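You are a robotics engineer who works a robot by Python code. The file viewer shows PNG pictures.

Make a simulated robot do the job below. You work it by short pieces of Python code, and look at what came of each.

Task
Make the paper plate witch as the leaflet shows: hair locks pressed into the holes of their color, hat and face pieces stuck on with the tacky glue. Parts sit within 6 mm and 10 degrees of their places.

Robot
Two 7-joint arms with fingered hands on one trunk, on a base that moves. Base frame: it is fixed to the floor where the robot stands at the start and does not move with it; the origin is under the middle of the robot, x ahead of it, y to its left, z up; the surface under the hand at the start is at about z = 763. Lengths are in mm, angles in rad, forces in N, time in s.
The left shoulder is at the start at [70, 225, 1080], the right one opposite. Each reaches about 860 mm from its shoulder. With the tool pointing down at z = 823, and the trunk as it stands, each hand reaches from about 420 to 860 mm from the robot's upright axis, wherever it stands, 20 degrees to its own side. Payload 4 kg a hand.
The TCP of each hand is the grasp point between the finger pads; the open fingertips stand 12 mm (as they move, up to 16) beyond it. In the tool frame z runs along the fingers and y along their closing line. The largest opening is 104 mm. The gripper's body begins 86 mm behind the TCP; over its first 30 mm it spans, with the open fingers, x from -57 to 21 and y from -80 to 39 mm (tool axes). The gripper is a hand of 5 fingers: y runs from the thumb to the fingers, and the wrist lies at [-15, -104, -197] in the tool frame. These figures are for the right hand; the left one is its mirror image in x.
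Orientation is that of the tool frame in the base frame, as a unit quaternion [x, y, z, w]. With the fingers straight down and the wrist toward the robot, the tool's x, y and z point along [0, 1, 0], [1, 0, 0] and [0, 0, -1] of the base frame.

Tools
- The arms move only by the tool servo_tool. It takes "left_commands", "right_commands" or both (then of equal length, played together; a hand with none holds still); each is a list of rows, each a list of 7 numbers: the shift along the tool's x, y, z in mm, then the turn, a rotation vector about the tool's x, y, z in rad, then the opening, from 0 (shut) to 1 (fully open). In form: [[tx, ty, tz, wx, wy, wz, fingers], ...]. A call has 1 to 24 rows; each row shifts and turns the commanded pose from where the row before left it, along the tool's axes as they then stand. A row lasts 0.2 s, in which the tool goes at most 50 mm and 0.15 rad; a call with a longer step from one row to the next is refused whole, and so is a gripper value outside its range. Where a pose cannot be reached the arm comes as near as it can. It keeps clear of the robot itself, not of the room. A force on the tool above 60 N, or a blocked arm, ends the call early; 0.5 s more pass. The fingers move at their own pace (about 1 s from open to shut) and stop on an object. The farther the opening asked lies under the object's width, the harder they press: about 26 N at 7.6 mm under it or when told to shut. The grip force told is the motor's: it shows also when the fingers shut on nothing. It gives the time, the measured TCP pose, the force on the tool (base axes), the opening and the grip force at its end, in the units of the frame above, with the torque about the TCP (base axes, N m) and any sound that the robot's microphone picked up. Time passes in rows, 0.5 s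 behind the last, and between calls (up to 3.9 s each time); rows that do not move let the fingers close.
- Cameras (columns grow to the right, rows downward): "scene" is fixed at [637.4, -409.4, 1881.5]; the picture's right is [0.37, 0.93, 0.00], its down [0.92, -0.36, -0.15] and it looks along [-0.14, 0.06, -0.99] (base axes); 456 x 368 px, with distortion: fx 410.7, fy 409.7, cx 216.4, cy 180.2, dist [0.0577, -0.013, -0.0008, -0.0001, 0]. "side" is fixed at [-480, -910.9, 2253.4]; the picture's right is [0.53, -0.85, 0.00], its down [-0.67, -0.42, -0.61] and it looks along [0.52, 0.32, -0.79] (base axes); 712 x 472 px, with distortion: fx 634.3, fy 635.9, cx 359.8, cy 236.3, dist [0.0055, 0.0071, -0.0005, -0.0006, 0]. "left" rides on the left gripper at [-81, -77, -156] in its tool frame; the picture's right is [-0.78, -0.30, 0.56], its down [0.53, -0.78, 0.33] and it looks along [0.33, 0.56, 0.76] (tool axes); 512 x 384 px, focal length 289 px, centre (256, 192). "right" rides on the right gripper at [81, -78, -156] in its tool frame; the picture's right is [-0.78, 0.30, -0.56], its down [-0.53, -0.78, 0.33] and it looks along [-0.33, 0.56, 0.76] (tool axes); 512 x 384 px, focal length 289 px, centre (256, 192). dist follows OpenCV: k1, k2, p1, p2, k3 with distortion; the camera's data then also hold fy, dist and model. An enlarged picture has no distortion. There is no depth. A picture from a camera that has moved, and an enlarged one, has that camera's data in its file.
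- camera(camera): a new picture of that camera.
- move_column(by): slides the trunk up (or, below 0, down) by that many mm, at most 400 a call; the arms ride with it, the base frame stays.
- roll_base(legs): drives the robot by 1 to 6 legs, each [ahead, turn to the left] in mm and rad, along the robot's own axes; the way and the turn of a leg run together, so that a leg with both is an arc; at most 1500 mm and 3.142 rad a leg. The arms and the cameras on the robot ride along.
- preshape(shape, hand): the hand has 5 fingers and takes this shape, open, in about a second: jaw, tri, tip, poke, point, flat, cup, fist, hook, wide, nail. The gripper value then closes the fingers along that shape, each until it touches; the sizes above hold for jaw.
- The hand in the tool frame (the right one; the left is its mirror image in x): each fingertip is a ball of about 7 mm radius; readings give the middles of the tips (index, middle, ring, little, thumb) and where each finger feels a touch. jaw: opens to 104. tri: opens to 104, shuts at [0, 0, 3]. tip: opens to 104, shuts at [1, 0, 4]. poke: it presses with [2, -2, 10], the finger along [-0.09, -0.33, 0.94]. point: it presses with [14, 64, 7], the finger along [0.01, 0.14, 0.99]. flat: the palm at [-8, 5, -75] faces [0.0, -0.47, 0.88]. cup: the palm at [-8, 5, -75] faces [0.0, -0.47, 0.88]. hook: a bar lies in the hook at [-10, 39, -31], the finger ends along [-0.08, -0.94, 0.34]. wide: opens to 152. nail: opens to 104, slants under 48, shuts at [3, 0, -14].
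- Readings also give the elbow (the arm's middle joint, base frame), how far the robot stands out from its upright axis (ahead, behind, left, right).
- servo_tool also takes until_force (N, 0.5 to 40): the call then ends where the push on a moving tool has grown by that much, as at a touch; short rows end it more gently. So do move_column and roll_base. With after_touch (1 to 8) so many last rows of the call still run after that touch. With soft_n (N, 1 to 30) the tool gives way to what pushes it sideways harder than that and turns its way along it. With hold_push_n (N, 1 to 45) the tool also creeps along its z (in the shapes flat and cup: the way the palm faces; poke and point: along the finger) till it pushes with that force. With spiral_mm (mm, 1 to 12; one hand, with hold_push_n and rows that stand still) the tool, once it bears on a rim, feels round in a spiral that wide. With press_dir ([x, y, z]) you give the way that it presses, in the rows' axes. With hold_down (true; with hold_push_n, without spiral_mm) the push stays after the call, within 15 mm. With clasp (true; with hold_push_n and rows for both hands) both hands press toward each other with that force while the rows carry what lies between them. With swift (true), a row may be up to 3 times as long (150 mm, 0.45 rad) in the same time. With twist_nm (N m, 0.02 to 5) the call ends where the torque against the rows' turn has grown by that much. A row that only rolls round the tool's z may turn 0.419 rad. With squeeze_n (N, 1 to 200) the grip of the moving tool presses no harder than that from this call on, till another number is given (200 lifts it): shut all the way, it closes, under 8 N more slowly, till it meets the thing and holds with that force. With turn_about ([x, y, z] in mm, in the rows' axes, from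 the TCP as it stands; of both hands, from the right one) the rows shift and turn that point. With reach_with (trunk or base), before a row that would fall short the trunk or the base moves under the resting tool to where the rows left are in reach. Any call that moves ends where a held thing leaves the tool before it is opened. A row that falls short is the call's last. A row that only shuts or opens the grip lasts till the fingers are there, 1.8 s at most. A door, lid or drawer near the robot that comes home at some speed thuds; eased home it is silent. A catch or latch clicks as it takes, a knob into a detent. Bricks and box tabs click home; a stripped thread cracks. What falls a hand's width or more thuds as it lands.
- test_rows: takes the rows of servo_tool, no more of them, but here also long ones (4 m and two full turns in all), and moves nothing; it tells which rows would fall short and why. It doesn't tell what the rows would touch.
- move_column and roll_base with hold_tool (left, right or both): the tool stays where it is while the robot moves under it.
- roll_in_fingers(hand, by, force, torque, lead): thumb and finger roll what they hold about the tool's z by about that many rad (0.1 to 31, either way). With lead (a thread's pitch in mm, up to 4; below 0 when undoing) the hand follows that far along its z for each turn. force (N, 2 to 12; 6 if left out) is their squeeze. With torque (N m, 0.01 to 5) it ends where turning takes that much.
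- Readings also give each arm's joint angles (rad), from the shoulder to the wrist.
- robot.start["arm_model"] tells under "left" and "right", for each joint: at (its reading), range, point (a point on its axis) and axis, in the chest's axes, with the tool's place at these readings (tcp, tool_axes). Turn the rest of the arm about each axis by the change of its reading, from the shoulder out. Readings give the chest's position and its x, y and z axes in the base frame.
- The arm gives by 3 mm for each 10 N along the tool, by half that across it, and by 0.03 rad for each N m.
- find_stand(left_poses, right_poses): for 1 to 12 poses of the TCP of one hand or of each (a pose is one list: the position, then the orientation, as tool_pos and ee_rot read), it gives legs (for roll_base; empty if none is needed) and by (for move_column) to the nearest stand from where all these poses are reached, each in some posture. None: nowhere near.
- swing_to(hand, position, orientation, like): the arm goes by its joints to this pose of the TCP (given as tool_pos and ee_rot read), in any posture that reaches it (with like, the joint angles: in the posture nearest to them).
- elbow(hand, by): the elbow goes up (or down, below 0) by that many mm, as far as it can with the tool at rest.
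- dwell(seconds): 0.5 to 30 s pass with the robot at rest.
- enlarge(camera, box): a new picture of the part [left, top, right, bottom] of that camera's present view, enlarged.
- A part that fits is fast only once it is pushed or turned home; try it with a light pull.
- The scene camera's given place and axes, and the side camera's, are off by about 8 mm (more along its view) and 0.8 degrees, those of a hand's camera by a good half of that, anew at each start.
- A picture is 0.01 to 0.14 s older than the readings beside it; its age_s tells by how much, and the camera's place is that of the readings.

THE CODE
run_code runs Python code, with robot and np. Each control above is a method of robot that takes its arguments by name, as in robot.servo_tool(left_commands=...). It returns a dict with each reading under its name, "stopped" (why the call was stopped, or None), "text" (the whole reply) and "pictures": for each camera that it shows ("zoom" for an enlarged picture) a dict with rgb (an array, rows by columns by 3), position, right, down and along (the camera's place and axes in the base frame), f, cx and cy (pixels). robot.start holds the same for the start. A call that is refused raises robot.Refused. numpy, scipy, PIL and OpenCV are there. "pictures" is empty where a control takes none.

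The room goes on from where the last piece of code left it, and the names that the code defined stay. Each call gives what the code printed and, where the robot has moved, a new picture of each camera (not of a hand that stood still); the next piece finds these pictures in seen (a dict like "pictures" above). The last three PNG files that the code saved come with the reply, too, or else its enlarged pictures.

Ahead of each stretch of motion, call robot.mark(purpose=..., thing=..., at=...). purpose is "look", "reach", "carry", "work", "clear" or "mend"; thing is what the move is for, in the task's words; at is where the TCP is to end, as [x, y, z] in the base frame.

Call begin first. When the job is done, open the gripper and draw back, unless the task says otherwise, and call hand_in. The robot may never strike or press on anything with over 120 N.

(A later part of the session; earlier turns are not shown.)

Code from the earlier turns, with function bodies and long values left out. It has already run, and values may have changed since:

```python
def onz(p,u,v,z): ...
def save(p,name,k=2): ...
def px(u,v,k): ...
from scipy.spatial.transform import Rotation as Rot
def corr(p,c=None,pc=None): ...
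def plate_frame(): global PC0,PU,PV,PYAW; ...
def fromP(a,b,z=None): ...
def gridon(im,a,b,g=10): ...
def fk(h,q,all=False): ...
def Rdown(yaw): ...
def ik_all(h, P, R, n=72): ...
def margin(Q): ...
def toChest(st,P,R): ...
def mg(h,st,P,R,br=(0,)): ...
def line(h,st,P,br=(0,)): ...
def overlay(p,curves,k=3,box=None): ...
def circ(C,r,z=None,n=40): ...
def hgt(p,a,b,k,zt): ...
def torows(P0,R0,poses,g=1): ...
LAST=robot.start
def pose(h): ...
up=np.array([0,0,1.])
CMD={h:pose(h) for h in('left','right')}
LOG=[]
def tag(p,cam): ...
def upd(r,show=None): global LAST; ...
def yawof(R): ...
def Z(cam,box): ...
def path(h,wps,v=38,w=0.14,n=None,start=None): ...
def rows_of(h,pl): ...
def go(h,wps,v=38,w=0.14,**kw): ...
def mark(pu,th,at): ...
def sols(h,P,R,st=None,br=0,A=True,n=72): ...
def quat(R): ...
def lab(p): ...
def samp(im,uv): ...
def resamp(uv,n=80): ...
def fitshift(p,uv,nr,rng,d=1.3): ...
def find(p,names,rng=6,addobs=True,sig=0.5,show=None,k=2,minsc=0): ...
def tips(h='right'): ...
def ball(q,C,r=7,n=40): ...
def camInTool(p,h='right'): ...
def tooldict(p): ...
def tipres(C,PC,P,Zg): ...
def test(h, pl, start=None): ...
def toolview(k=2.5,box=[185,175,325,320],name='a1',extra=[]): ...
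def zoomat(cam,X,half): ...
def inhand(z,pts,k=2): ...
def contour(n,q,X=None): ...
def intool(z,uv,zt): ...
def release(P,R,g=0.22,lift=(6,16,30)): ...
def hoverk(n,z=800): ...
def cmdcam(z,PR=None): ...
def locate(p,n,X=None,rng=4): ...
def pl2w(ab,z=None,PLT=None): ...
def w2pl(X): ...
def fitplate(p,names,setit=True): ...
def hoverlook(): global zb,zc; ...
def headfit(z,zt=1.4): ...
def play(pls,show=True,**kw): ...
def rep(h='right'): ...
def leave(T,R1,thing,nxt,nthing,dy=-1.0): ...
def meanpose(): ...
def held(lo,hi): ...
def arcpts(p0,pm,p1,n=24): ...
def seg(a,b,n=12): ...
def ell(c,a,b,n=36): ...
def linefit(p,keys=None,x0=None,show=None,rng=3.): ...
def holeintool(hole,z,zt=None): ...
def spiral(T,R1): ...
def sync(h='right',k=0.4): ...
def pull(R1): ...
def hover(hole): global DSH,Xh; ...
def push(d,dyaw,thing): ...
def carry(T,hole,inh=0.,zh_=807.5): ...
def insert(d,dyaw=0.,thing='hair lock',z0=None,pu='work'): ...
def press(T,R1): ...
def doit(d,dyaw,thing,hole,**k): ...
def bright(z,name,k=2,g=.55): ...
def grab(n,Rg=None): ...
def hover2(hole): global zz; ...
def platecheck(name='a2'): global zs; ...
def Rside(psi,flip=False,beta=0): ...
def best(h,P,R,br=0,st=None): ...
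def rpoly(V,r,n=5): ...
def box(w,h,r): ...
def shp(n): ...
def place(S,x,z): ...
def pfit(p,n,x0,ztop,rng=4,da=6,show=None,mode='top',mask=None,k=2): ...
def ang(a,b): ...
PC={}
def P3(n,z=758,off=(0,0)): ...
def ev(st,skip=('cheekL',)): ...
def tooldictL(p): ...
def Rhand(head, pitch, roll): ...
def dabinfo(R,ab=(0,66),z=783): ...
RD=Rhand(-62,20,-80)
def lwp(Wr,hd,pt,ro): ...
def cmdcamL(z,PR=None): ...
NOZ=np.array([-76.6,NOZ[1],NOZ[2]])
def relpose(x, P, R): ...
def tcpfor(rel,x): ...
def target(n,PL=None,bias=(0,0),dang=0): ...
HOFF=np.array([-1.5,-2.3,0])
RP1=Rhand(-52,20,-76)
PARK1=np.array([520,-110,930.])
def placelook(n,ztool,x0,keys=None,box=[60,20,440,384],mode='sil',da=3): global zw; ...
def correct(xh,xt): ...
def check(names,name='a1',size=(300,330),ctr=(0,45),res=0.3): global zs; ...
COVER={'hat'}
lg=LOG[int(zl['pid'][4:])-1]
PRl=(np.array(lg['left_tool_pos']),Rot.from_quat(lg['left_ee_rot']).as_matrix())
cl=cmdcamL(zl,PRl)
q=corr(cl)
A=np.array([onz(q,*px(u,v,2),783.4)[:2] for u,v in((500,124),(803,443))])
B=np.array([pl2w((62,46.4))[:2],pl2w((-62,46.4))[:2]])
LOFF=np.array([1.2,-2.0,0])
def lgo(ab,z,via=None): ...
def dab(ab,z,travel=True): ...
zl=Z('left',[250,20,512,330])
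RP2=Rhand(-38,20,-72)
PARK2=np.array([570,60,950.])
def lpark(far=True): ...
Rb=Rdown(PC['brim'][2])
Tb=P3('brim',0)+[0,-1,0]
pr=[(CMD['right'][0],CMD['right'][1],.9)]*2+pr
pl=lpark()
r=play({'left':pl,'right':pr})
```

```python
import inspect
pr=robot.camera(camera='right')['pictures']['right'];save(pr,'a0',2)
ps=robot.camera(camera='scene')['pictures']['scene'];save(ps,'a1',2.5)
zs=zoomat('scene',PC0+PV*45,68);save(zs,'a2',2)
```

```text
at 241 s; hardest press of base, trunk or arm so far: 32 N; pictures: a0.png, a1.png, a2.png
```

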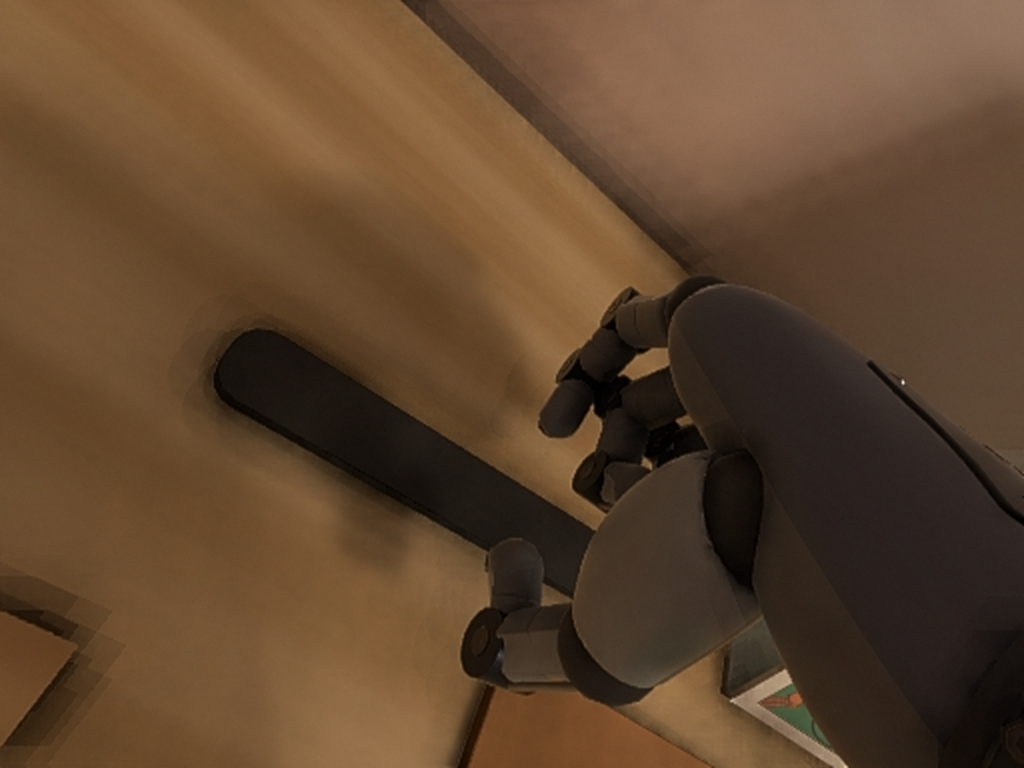

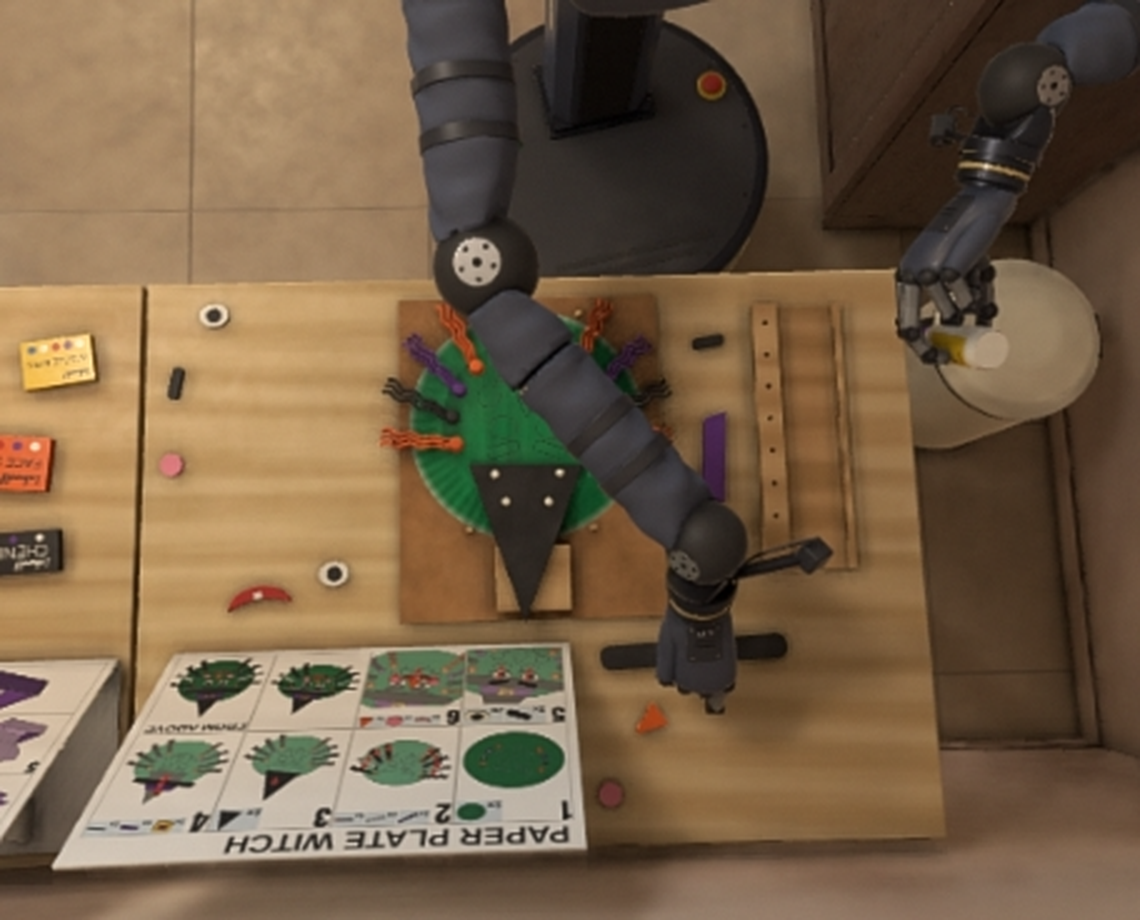

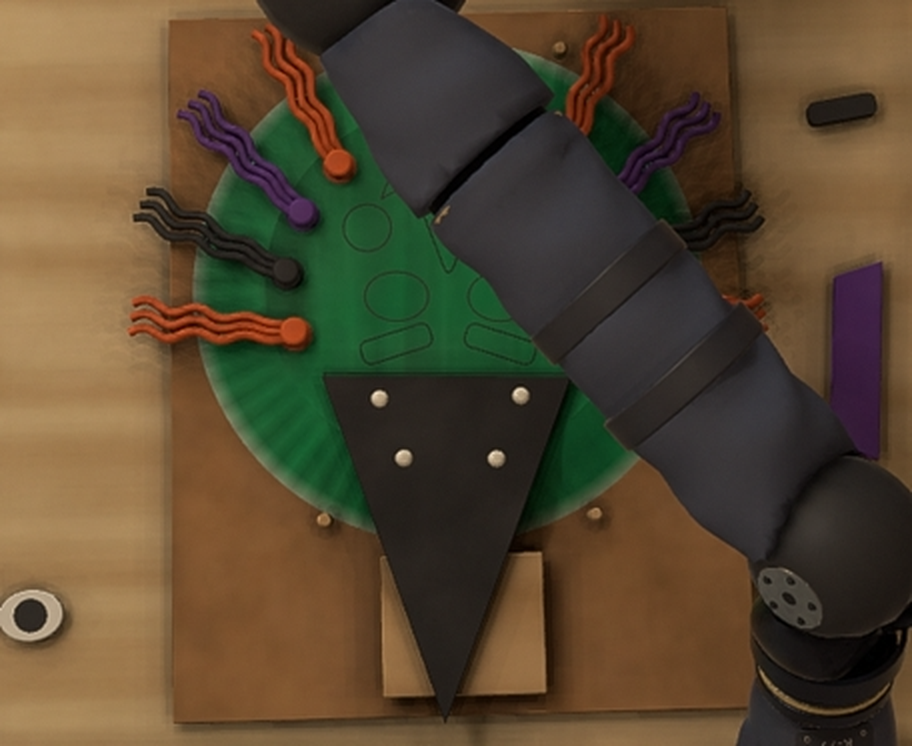

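```python
print(LAST['right_fingertips']);print(pose('right')[0],CMD['right'][0])
z=Z('right',[60,80,400,335]);cw=cmdcam(z,meanpose())
xh,s=pfit(cw,'brim',PC['brim'],767.5,rng=5,da=3,show='a0',mode='sil');print(xh,s,xh-PC['brim'])
print(relpose(xh,*meanpose()))
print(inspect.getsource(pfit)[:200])
```

```text
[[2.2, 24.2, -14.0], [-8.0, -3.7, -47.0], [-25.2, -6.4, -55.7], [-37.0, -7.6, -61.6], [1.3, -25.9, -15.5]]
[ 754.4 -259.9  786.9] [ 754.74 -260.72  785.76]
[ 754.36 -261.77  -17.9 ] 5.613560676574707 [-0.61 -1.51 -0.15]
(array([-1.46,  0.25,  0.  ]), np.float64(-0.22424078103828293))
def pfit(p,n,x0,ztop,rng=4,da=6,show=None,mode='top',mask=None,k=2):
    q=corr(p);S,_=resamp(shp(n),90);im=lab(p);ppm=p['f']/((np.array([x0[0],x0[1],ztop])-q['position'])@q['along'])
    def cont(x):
at 241 s; hardest press of base, trunk or arm so far: 32 N; pictures: a0.png
```

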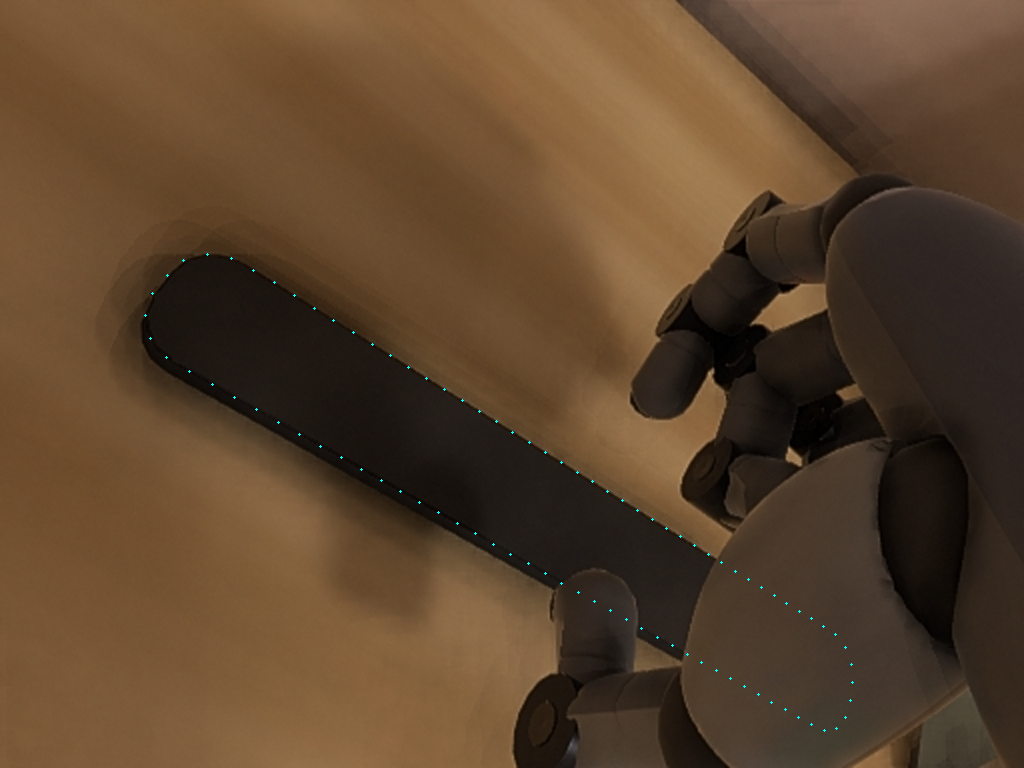

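```python
R=Rdown(-17.85);T=np.array([754.45,-261.5,0])-R@np.array([2.2,-0.6,0]);T+=(CMD['right'][0]-meanpose()[0])*[1,1,0]
mark('reach','hat brim',T+755*up)
pl=path('right',[(T+772*up,R,.35,14),(T+761*up,R,.35,10)],v=14);print(test('right',pl)[:80])
play({'right':pl},show=False)
r=play({'right':[(T+z*up,R,.35) for z in (758,756,754.5,753,751.5,750)]},until_force=3)
print(r['right_fingertips'],r.get('right_touch'))
z=toolview(2,[150,130,400,318],'a0')
```

```text
every row is in reach
t=244.4 stop=stopped in row 6 (ri right P=[ 755.9 -263.6  752.8] yaw=-17.6 d=[1.38 0.59 0.  ] F=[-0.2, 0.7, 1.0] op=36.1 gf=0.0 {'left_touch': [[-8.6, 17.8, 4.3], [7.7, 18.3, 2.5], None, None, [-0.3, -20.1, 3.6]], 'right_touch': [[5.0, 20.7, -6.3], None, None, None, None]}
[[2.2, 24.2, -14.0], [-8.0, -3.7, -47.0], [-25.2, -6.4, -55.7], [-37.0, -7.6, -61.6], [1.0, -26.5, -14.5]] [[5.0, 20.7, -6.3], None, None, None, None]
at 244 s; hardest press of base, trunk or arm so far: 32 N; pictures: scene, right, side, a0.png
```

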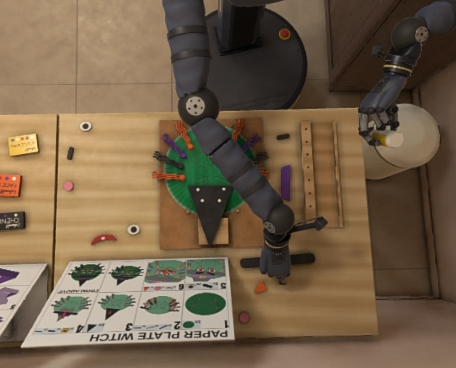

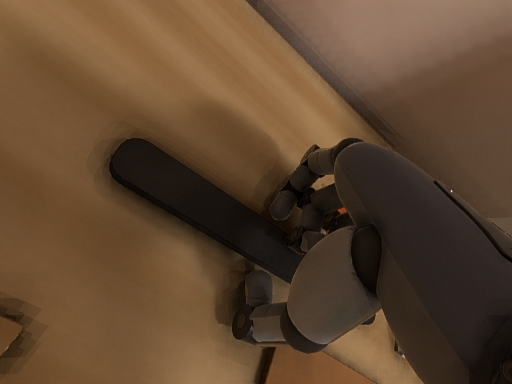

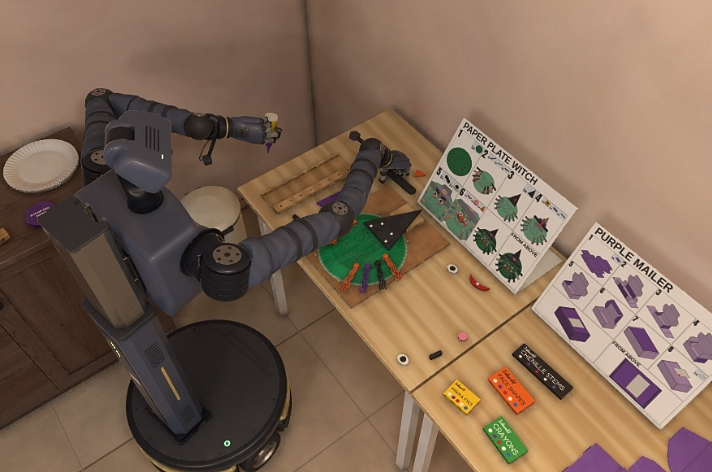

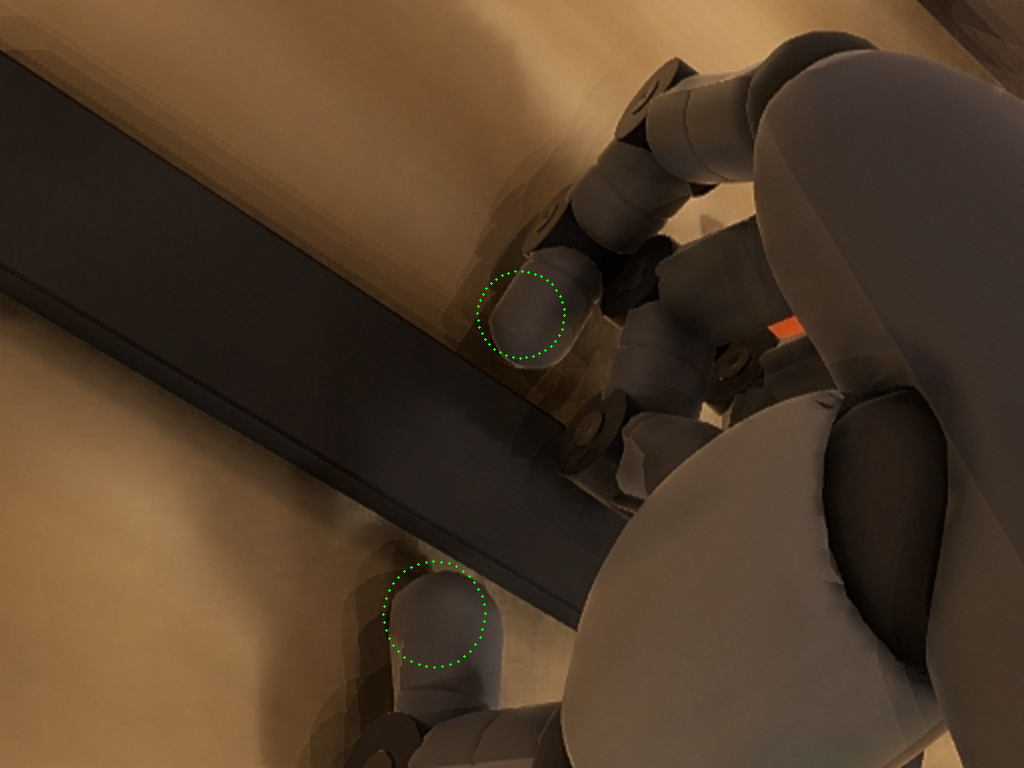

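```python
P,R=CMD['right']
mark('carry','hat brim',P+25*up)
r=play({'right':[(P,R,0.)]*2},squeeze_n=5,hold_push_n=3);print(r['right_fingertips'])
print(held(18,32))
if held(18,32):
    P=CMD['right'][0]
    r=play({'right':[(P+dz*up,R,0.) for dz in (4,10,18,26)]});print(r['right_fingertips'])
z=toolview(2,[60,80,400,335],'a0')
```

```text
t=245.9 stop=None right P=[ 755.  -264.8  754.1] yaw=-17.6 d=[ 0.48 -0.61  0.  ] F=[-0.1, -1.5, 3.3] op=21.2 gf=4.9 {'left_touch': [[-9.0, 18.2, 4.1], [7.8, 17.7, 2.8], None, None, [0.0, -20.3, 3.3]], 'right_touch': [[1.9, 11.7, -10.9], None, None, None, [2.2, -13.9, -12.4]]}
[[3.1, 17.3, -13.5], [-10.0, -4.0, -52.5], [-25.2, -6.7, -60.9], [-35.3, -8.4, -67.9], [3.0, -20.7, -15.3]]
True
t=247.2 stop=None right P=[ 754.2 -264.4  777.4] yaw=-17.6 d=[-0.32 -0.21 -2.7 ] F=[0.4, -0.2, -0.3] op=21.0 gf=4.9 {'left_touch': [[-9.1, 18.0, 3.2], [8.4, 17.5, 3.1], None, None, [0.0, -20.0, 2.5]], 'right_touch': [[2.6, 12.1, -12.4], None, None, None, [2.4, -13.5, -12.0]]}
[[3.5, 17.1, -12.8], [-9.6, -2.7, -56.9], [-24.6, -5.9, -63.2], [-36.1, -5.7, -69.6], [3.3, -18.2, -14.8]]
at 247 s; hardest press of base, trunk or arm so far: 32 N; pictures: scene, right, side, a0.png
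```

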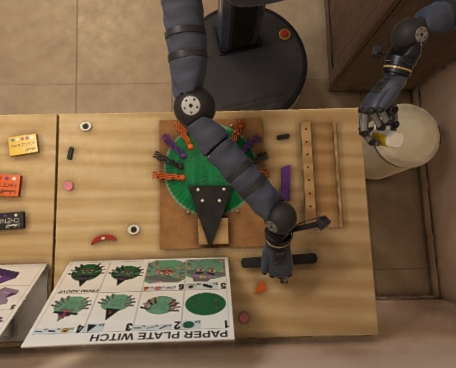

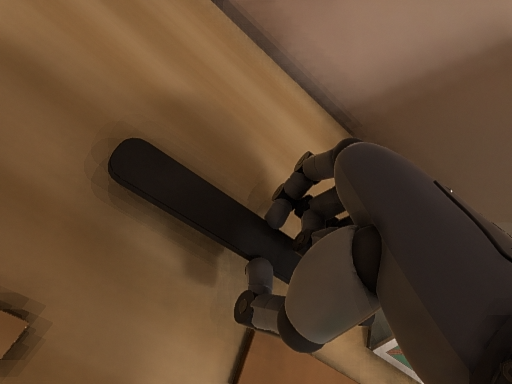

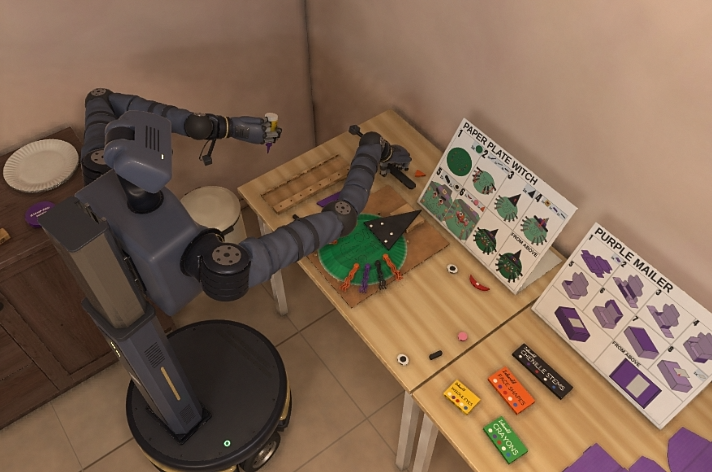

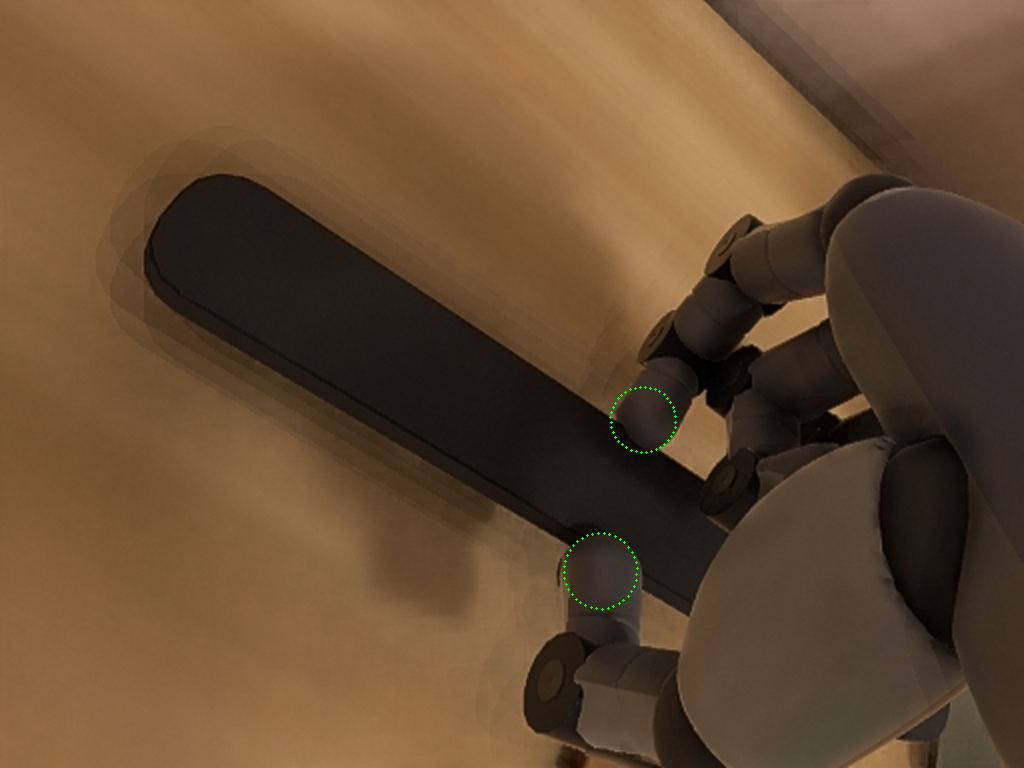

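```python
sync('right',.3)
cw=cmdcam(z,meanpose());P,R=meanpose()
xh,s=pfit(cw,'brim',[P[0]+.3,P[1]+2.5,-17.9],P[2]+12.4,rng=4,da=3,mode='sil');rel=relpose(xh,P,R);print(xh,s,rel)
xt=target('brim',bias=(0.5,1))+[*HOFF[:2],0];T,R1=tcpfor(rel,xt);print(T,yawof(R1))
mark('carry','hat brim',T+783*up)
P=CMD['right'][0]
pl=path('right',[(P+[-25,-4,27],R,0.,22),(T+[55,18,815],R1,0.,34),(T+[12,4,806],R1,0.,24),(T+796*up,R1,0.,12)],v=30);print(test('right',pl)[:80])
play({'right':pl})
print(held(18,32))
xh,PL=placelook('brim',-12.4,xt,keys=['mouth','nose','eyeL','eyeR','chkL','chkR'],box=[40,60,440,384])
print(xh,target('brim',PL),relpose(xh,*meanpose()))
zs=zoomat('scene',PC0+PV*45,68);save(zs,'a1',2)
```

```text
[ 753.85 -261.69  -18.1 ] 5.340797424316406 (array([ 2.37, -1.24, -0.  ]), np.float64(-0.3392169159890166))
[ 510.81 -360.53    0.  ] -21.92877449129116
every row is in reach
t=249.8 stop=None right P=[ 511.1 -357.7  794.4] yaw=-21.9 d=[ 0.29  2.83 -1.6 ] F=[0.1, -0.4, 0.0] op=20.9 gf=4.7 {'left_touch': [[-9.2, 18.2, 3.1], [9.0, 18.1, 3.7], None, None, [0.5, -20.1, 3.0]], 'right_touch': [[2.3, 11.9, -11.7], None, None, None, [2.1, -13.5, -12.8]]}
True
linefit [ 456.09 -334.03  -22.22] score 20.0
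piece score 4.2 plate offset [-0.44 -1.73  0.05]
[ 510.68 -356.21  -22.15] [ 510.89 -356.42  -22.22] (array([ 2.59, -1.34,  0.  ]), np.float64(-0.22384055576004158))
at 250 s; hardest press of base, trunk or arm so far: 32 N; pictures: scene, right, side, a0.png, a1.png
```

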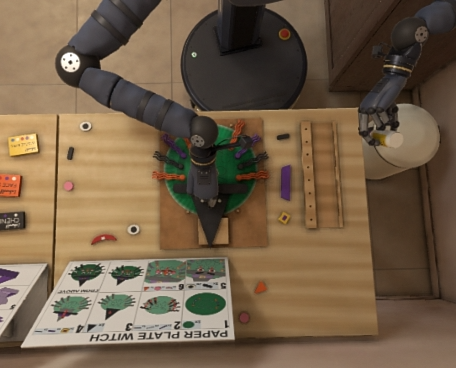

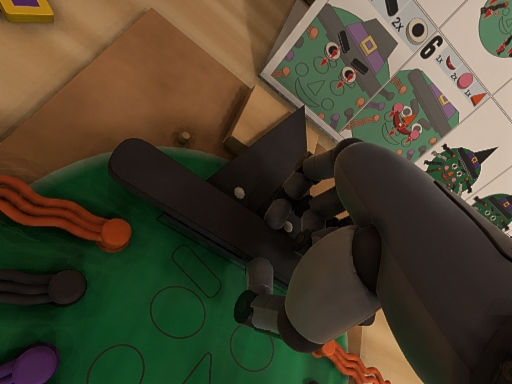

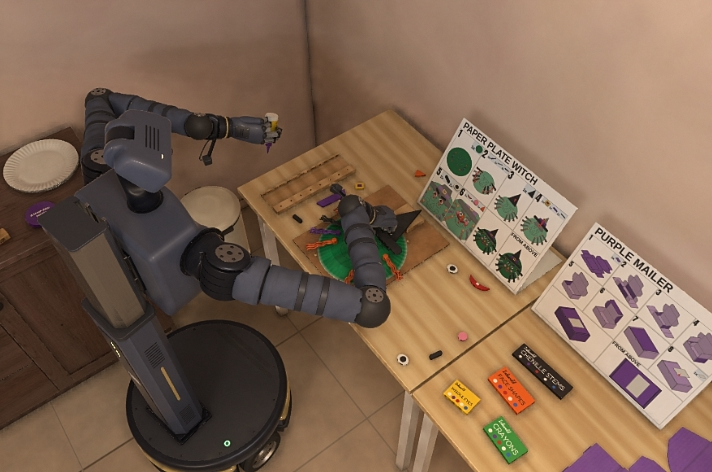

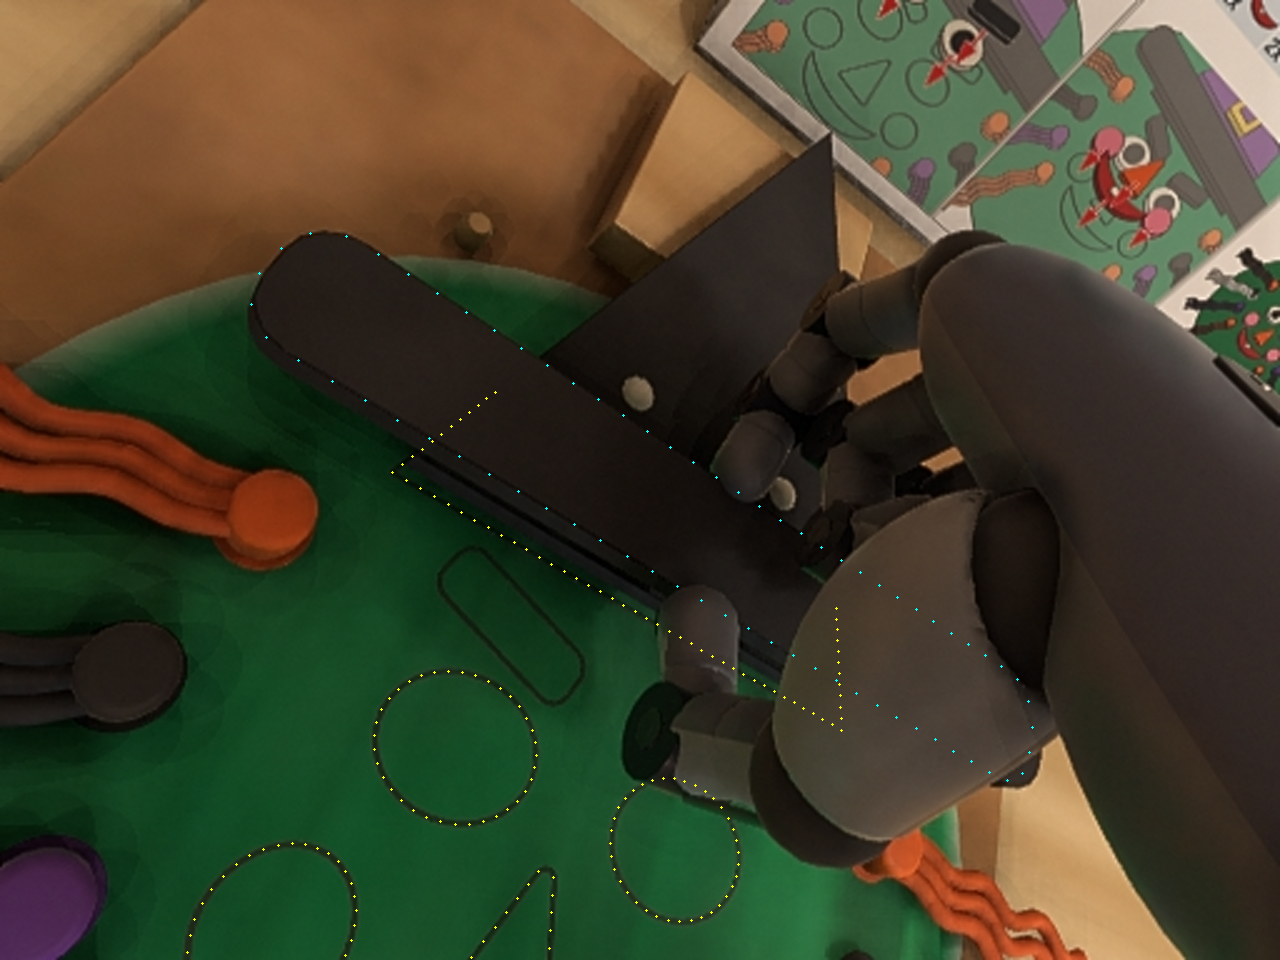

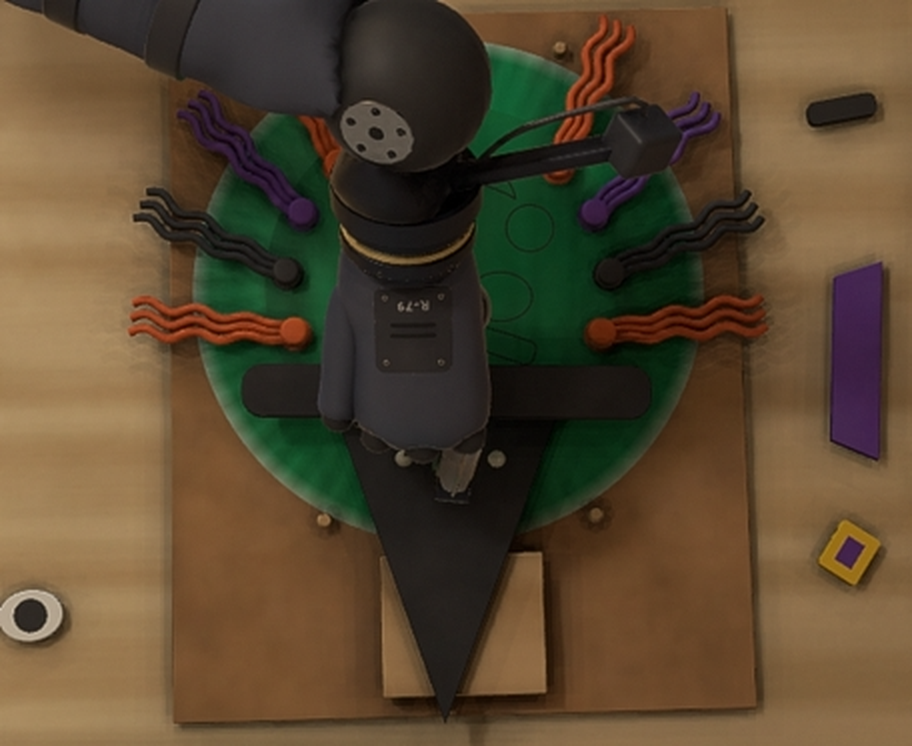

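```python
xt=target('brim',PL,bias=(0.3,0.8));T,R1=correct(xh,xt);print(T,yawof(R1))
play({'right':[(T+z*up,R1,0.) for z in (792,788)]},show=False)
r=play({'right':[(T+z*up,R1,0.) for z in (785.5,784,782.5,781,779.5,778)]},until_force=2.5)
print(r['right_fingertips'])
z=Z('right',[40,60,440,384]);cw=cmdcam(z,meanpose());P,R=meanpose()
xp=linefit(cw,['mouth','nose','eyeL','eyeR','chkL','chkR'],x0=[*PL[0][:2],PL[1]]);xh2,s=pfit(cw,'brim',xt,P[2]+12.4,mode='sil',da=2,rng=3,show='a0');print(xh2,target('brim',(np.array([xp[0],xp[1],783]),xp[2])))
```

```text
[ 511.64 -361.32    0.  ] -21.99875850367326
t=251.8 stop=stopped in row 3 (ri right P=[ 511.7 -360.2  783.6] yaw=-21.9 d=[0.06 1.12 0.  ] F=[-0.4, 0.4, -0.4] op=20.7 gf=4.8 {'left_touch': [[-9.0, 17.0, 2.6], [9.0, 18.1, 3.2], None, None, [0.0, -20.3, 3.8]], 'right_touch': [[1.2, 12.5, -12.1], None, None, None, [2.8, -13.7, -12.4]]}
[[3.5, 17.1, -12.8], [-9.6, -2.7, -56.9], [-24.3, -4.9, -63.4], [-36.1, -5.7, -69.6], [2.2, -19.2, -14.8]]
linefit [ 456.23 -333.97  -22.26] score 19.5
[ 511.   -357.82  -21.39] [ 511.01 -356.39  -22.26]
at 252 s; hardest press of base, trunk or arm so far: 32 N; pictures: scene, right, side, a0.png
```

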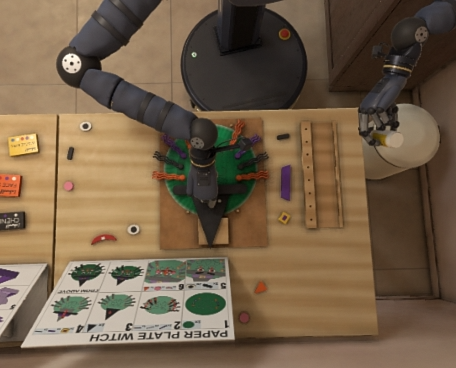

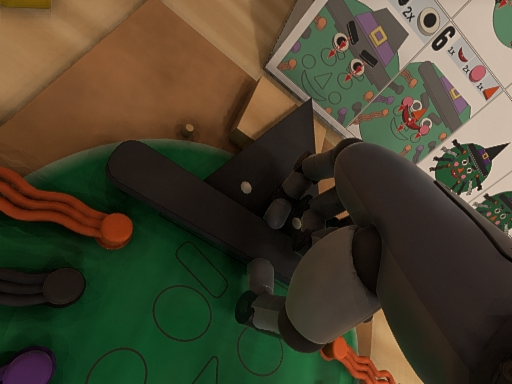

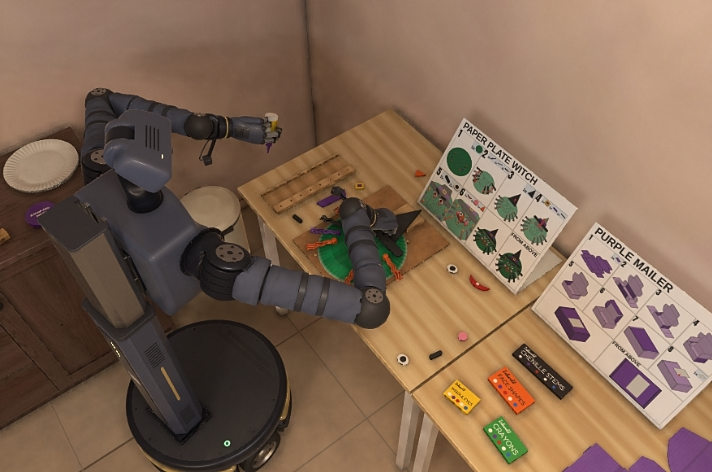

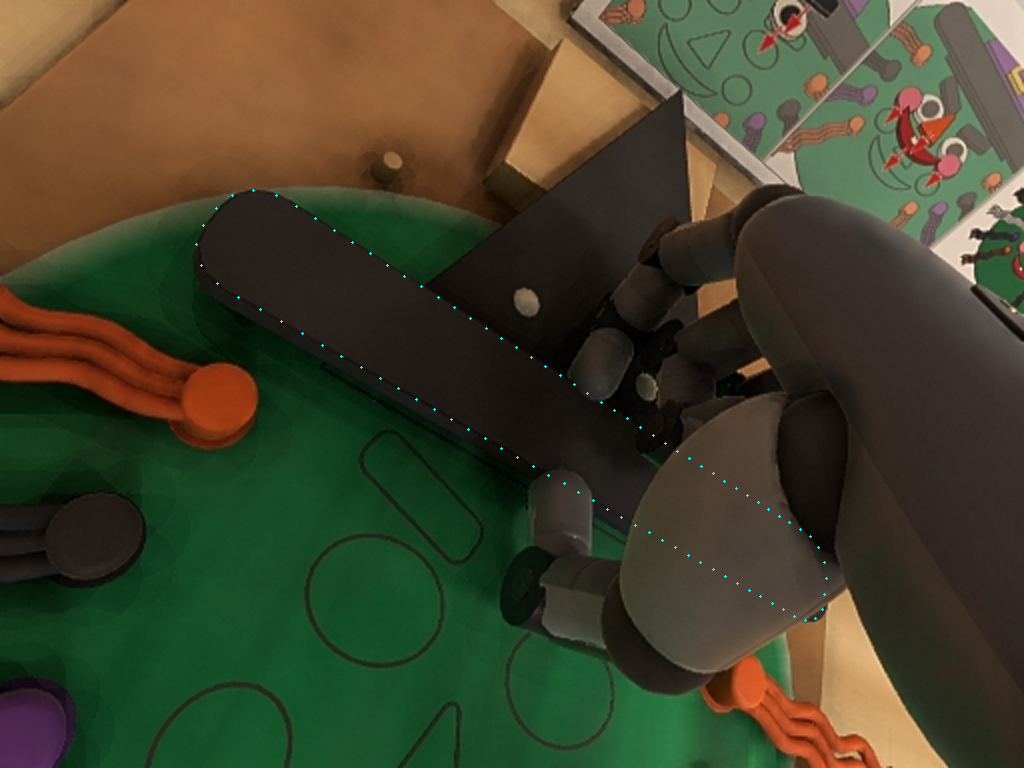

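```python
P,R=CMD['right']
mark('clear','hat brim',P+25*up)
play({'right':[(P,R,.26),(P,R,.32),(P+2*up,R,.33),(P+10*up,R,.33)]},show=False)
Rb=Rdown(-24.8);B=P3('band',0,(0,4))+[-1,-1.5,0]-Rb@np.array([1.5,0,0])
mark('reach','hat band',B+770*up)
pl=path('right',[(P+[4,12,40],R,.36,22),(B+[-14,-50,826],Rb,.8,38),(B+[-2,-6,806],Rb,1.,26),(B+790*up,Rb,1.,14)],v=34);print(test('right',pl)[:80])
r=play({'right':pl});print(r['right_fingertips'])
z=Z('right',[100,60,440,384]);cw=cmdcam(z,meanpose())
xh,s=pfit(cw,'band',PC['band'],767.5,rng=5,da=3,show='a0',mode='sil');print(xh,s,xh-PC['band']);print(relpose(xh,*meanpose()))
COVER|={'hat'};check(['brim','hat'])
```

```text
every row is in reach
t=256.0 stop=None right P=[ 565.7 -160.7  791.7] yaw=-24.9 d=[-0.19  0.41  1.7 ] F=[0.6, -0.6, 0.6] op=97.4 gf=0.1 {'left_touch': [[-9.1, 17.6, 3.3], [9.7, 18.0, 2.8], None, None, [0.2, -19.2, 2.9]]}
[[0.2, 58.0, 1.8], [-9.0, -3.6, -47.8], [-24.7, -6.2, -55.8], [-35.8, -8.1, -62.1], [0.9, -60.2, 2.5]]
[ 568.71 -155.75 -114.59] 6.795087814331055 [-0.49 -1.13  0.21]
(array([5.9 , 0.48, 0.  ]), np.float64(-89.79300576679427))
linefit [ 457.04 -332.48  -22.32] score 28.0
brim off [ 2.44 -0.99] angle 1.3 score 6.4
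hat off [1.14 0.19] angle -0.3 score 5.4
at 259 s; hardest press of base, trunk or arm so far: 32 N; pictures: scene, right, side, a0.png, a1.png
```

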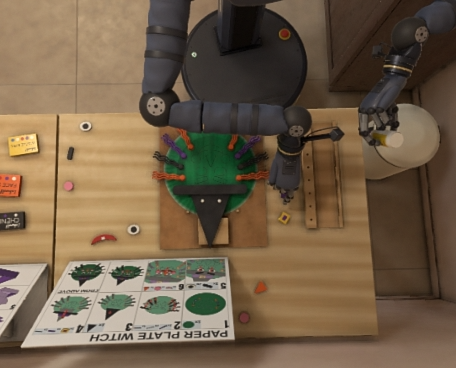

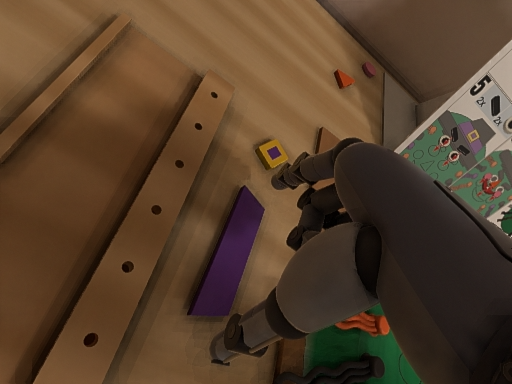

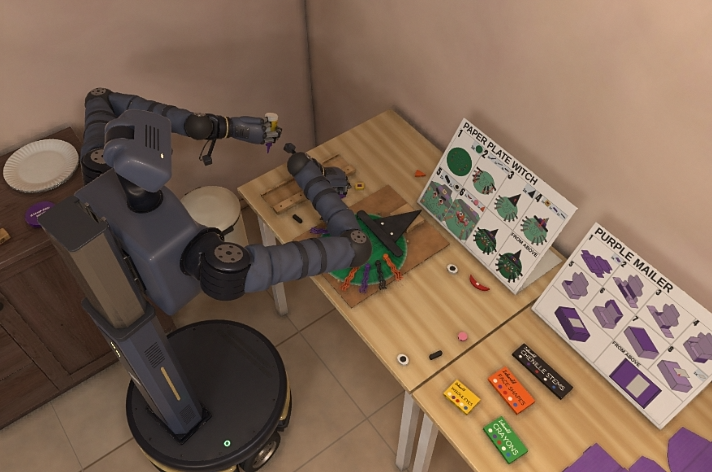

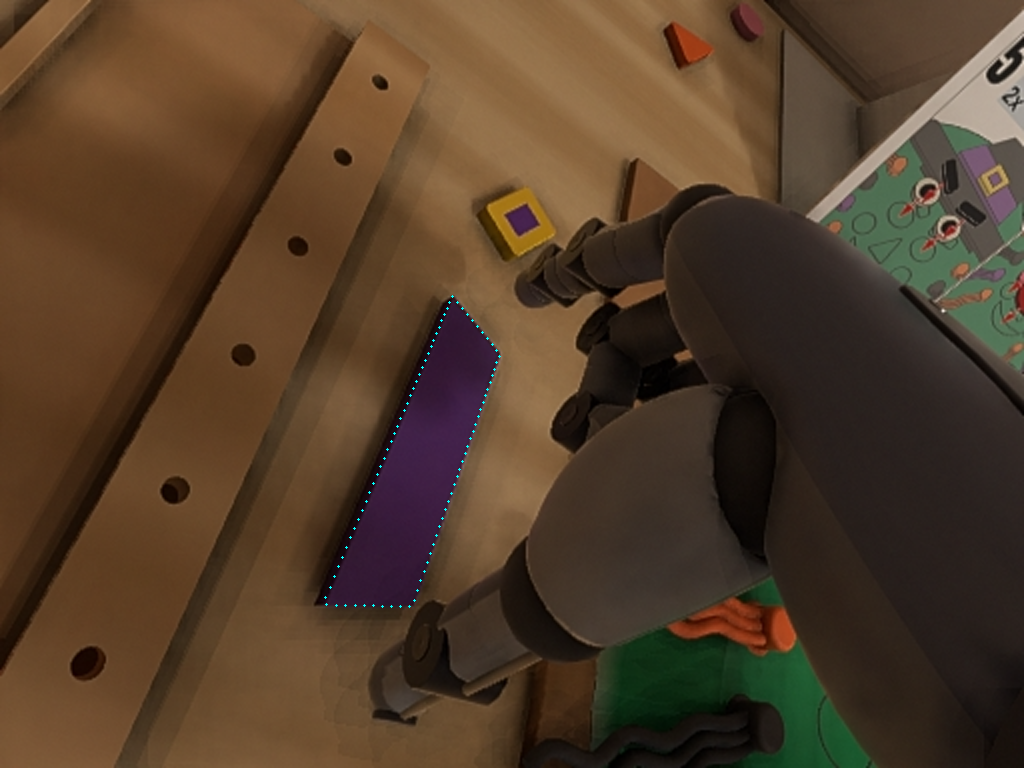

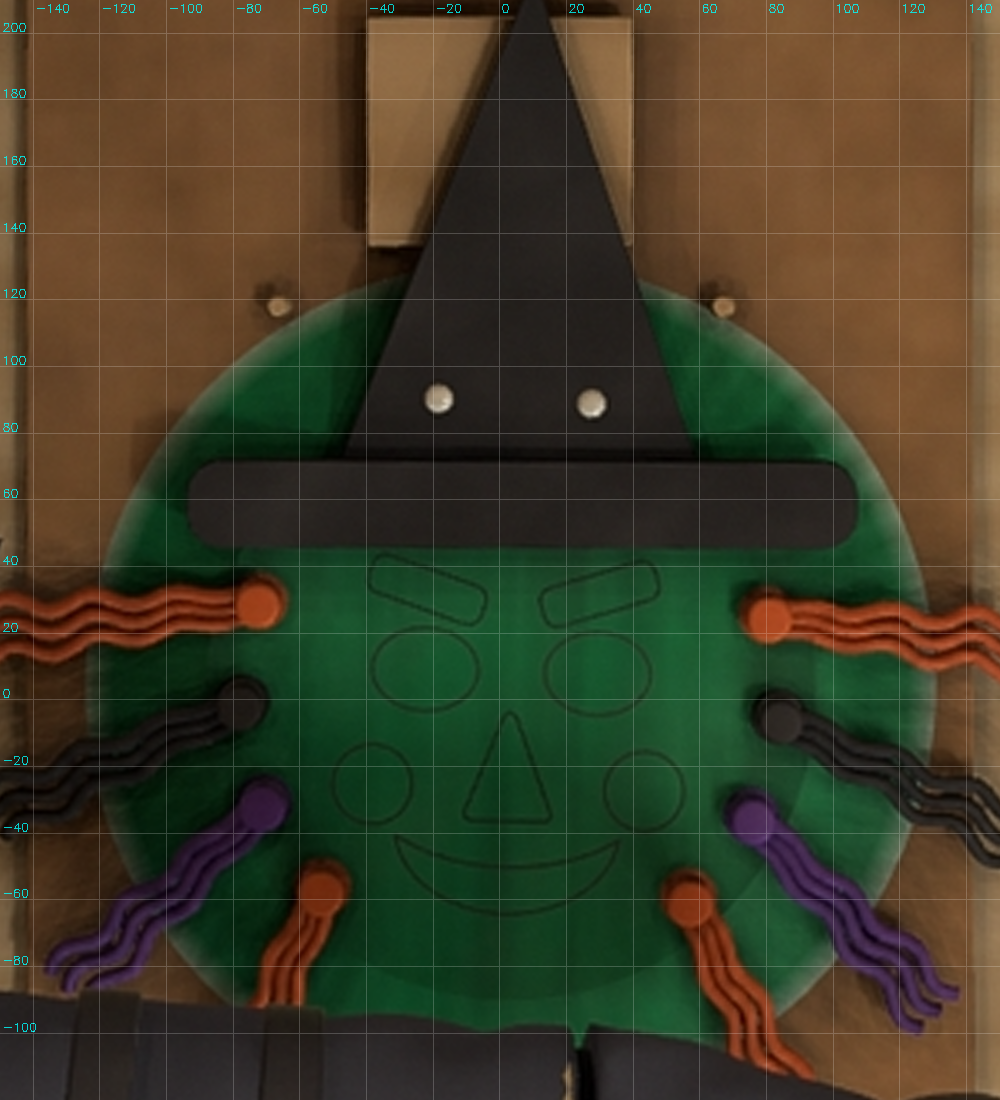

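```python
Rb=Rdown(-24.65);P,R=meanpose()
T=(xh*[1,1,0])-Rb@np.array([4.0,-1.0,0])+(CMD['right'][0]-P)*[1,1,0]
play({'right':[(T+z*up,Rb,.97) for z in (782,776)]},show=False)
r=play({'right':[(T+z*up,Rb,.97) for z in (773.5,771.5,770,768.5,767,765.5)]},until_force=3.5);print(r['right_fingertips'])
P,R=CMD['right']
mark('carry','hat band',P+25*up)
r=play({'right':[(P,R,.7)]*2},squeeze_n=7,hold_push_n=3);print(r['right_fingertips'])
print(held(80,100))
if held(80,100):
    P=CMD['right'][0]
    r=play({'right':[(P+dz*up,R,.7) for dz in (3,8,16,24)]});print(r['right_fingertips'])
z=toolview(2,[100,60,440,384],'a0')
```

```text
t=264.4 stop=stopped in row 6 (ri right P=[ 568.  -159.6  769.6] yaw=-24.9 d=[-0.05  0.4   0.  ] F=[0.5, -0.4, 1.4] op=93.2 gf=0.0 {'left_touch': [[-9.1, 17.4, 3.7], [8.8, 17.8, 2.6], None, None, [0.0, -20.3, 3.1]], 'right_touch': [[0.4, 56.2, 9.4], None, None, None, [-0.1, -58.1, 9.6]]}
[[-0.7, 55.3, 3.4], [-9.0, -3.6, -47.8], [-24.7, -6.2, -55.8], [-35.8, -8.1, -62.1], [-0.4, -57.4, 2.3]]
t=266.2 stop=None right P=[ 568.5 -159.1  770.3] yaw=-24.9 d=[0.45 0.9  0.  ] F=[-0.7, 0.7, 3.3] op=89.5 gf=7.4 {'left_touch': [[-8.7, 17.7, 3.4], [9.4, 17.1, 3.2], None, None, [0.1, -20.2, 2.7]], 'right_touch': [[0.7, 46.4, 5.3], None, None, None, [1.5, -46.5, 4.1]]}
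[[-1.0, 51.5, 5.1], [-8.1, -3.4, -54.2], [-24.8, -6.7, -61.1], [-35.9, -7.8, -67.5], [-0.2, -50.5, 2.7]]
True
t=267.4 stop=None right P=[ 568.1 -158.8  792.1] yaw=-24.9 d=[ 0.05  1.2  -2.2 ] F=[0.1, 0.4, 0.5] op=89.3 gf=6.8 {'left_touch': [[-9.1, 17.9, 4.0], [9.6, 16.7, 2.9], None, None, [-0.3, -19.9, 2.8]], 'right_touch': [[2.3, 45.9, 3.7], None, None, None, [2.2, -45.4, 2.5]]}
[[-0.7, 50.5, 3.6], [-8.3, -2.2, -57.9], [-25.6, -4.7, -65.7], [-36.9, -5.7, -69.8], [-0.2, -50.5, 2.7]]
at 267 s; hardest press of base, trunk or arm so far: 32 N; pictures: scene, right, side, a0.png
```

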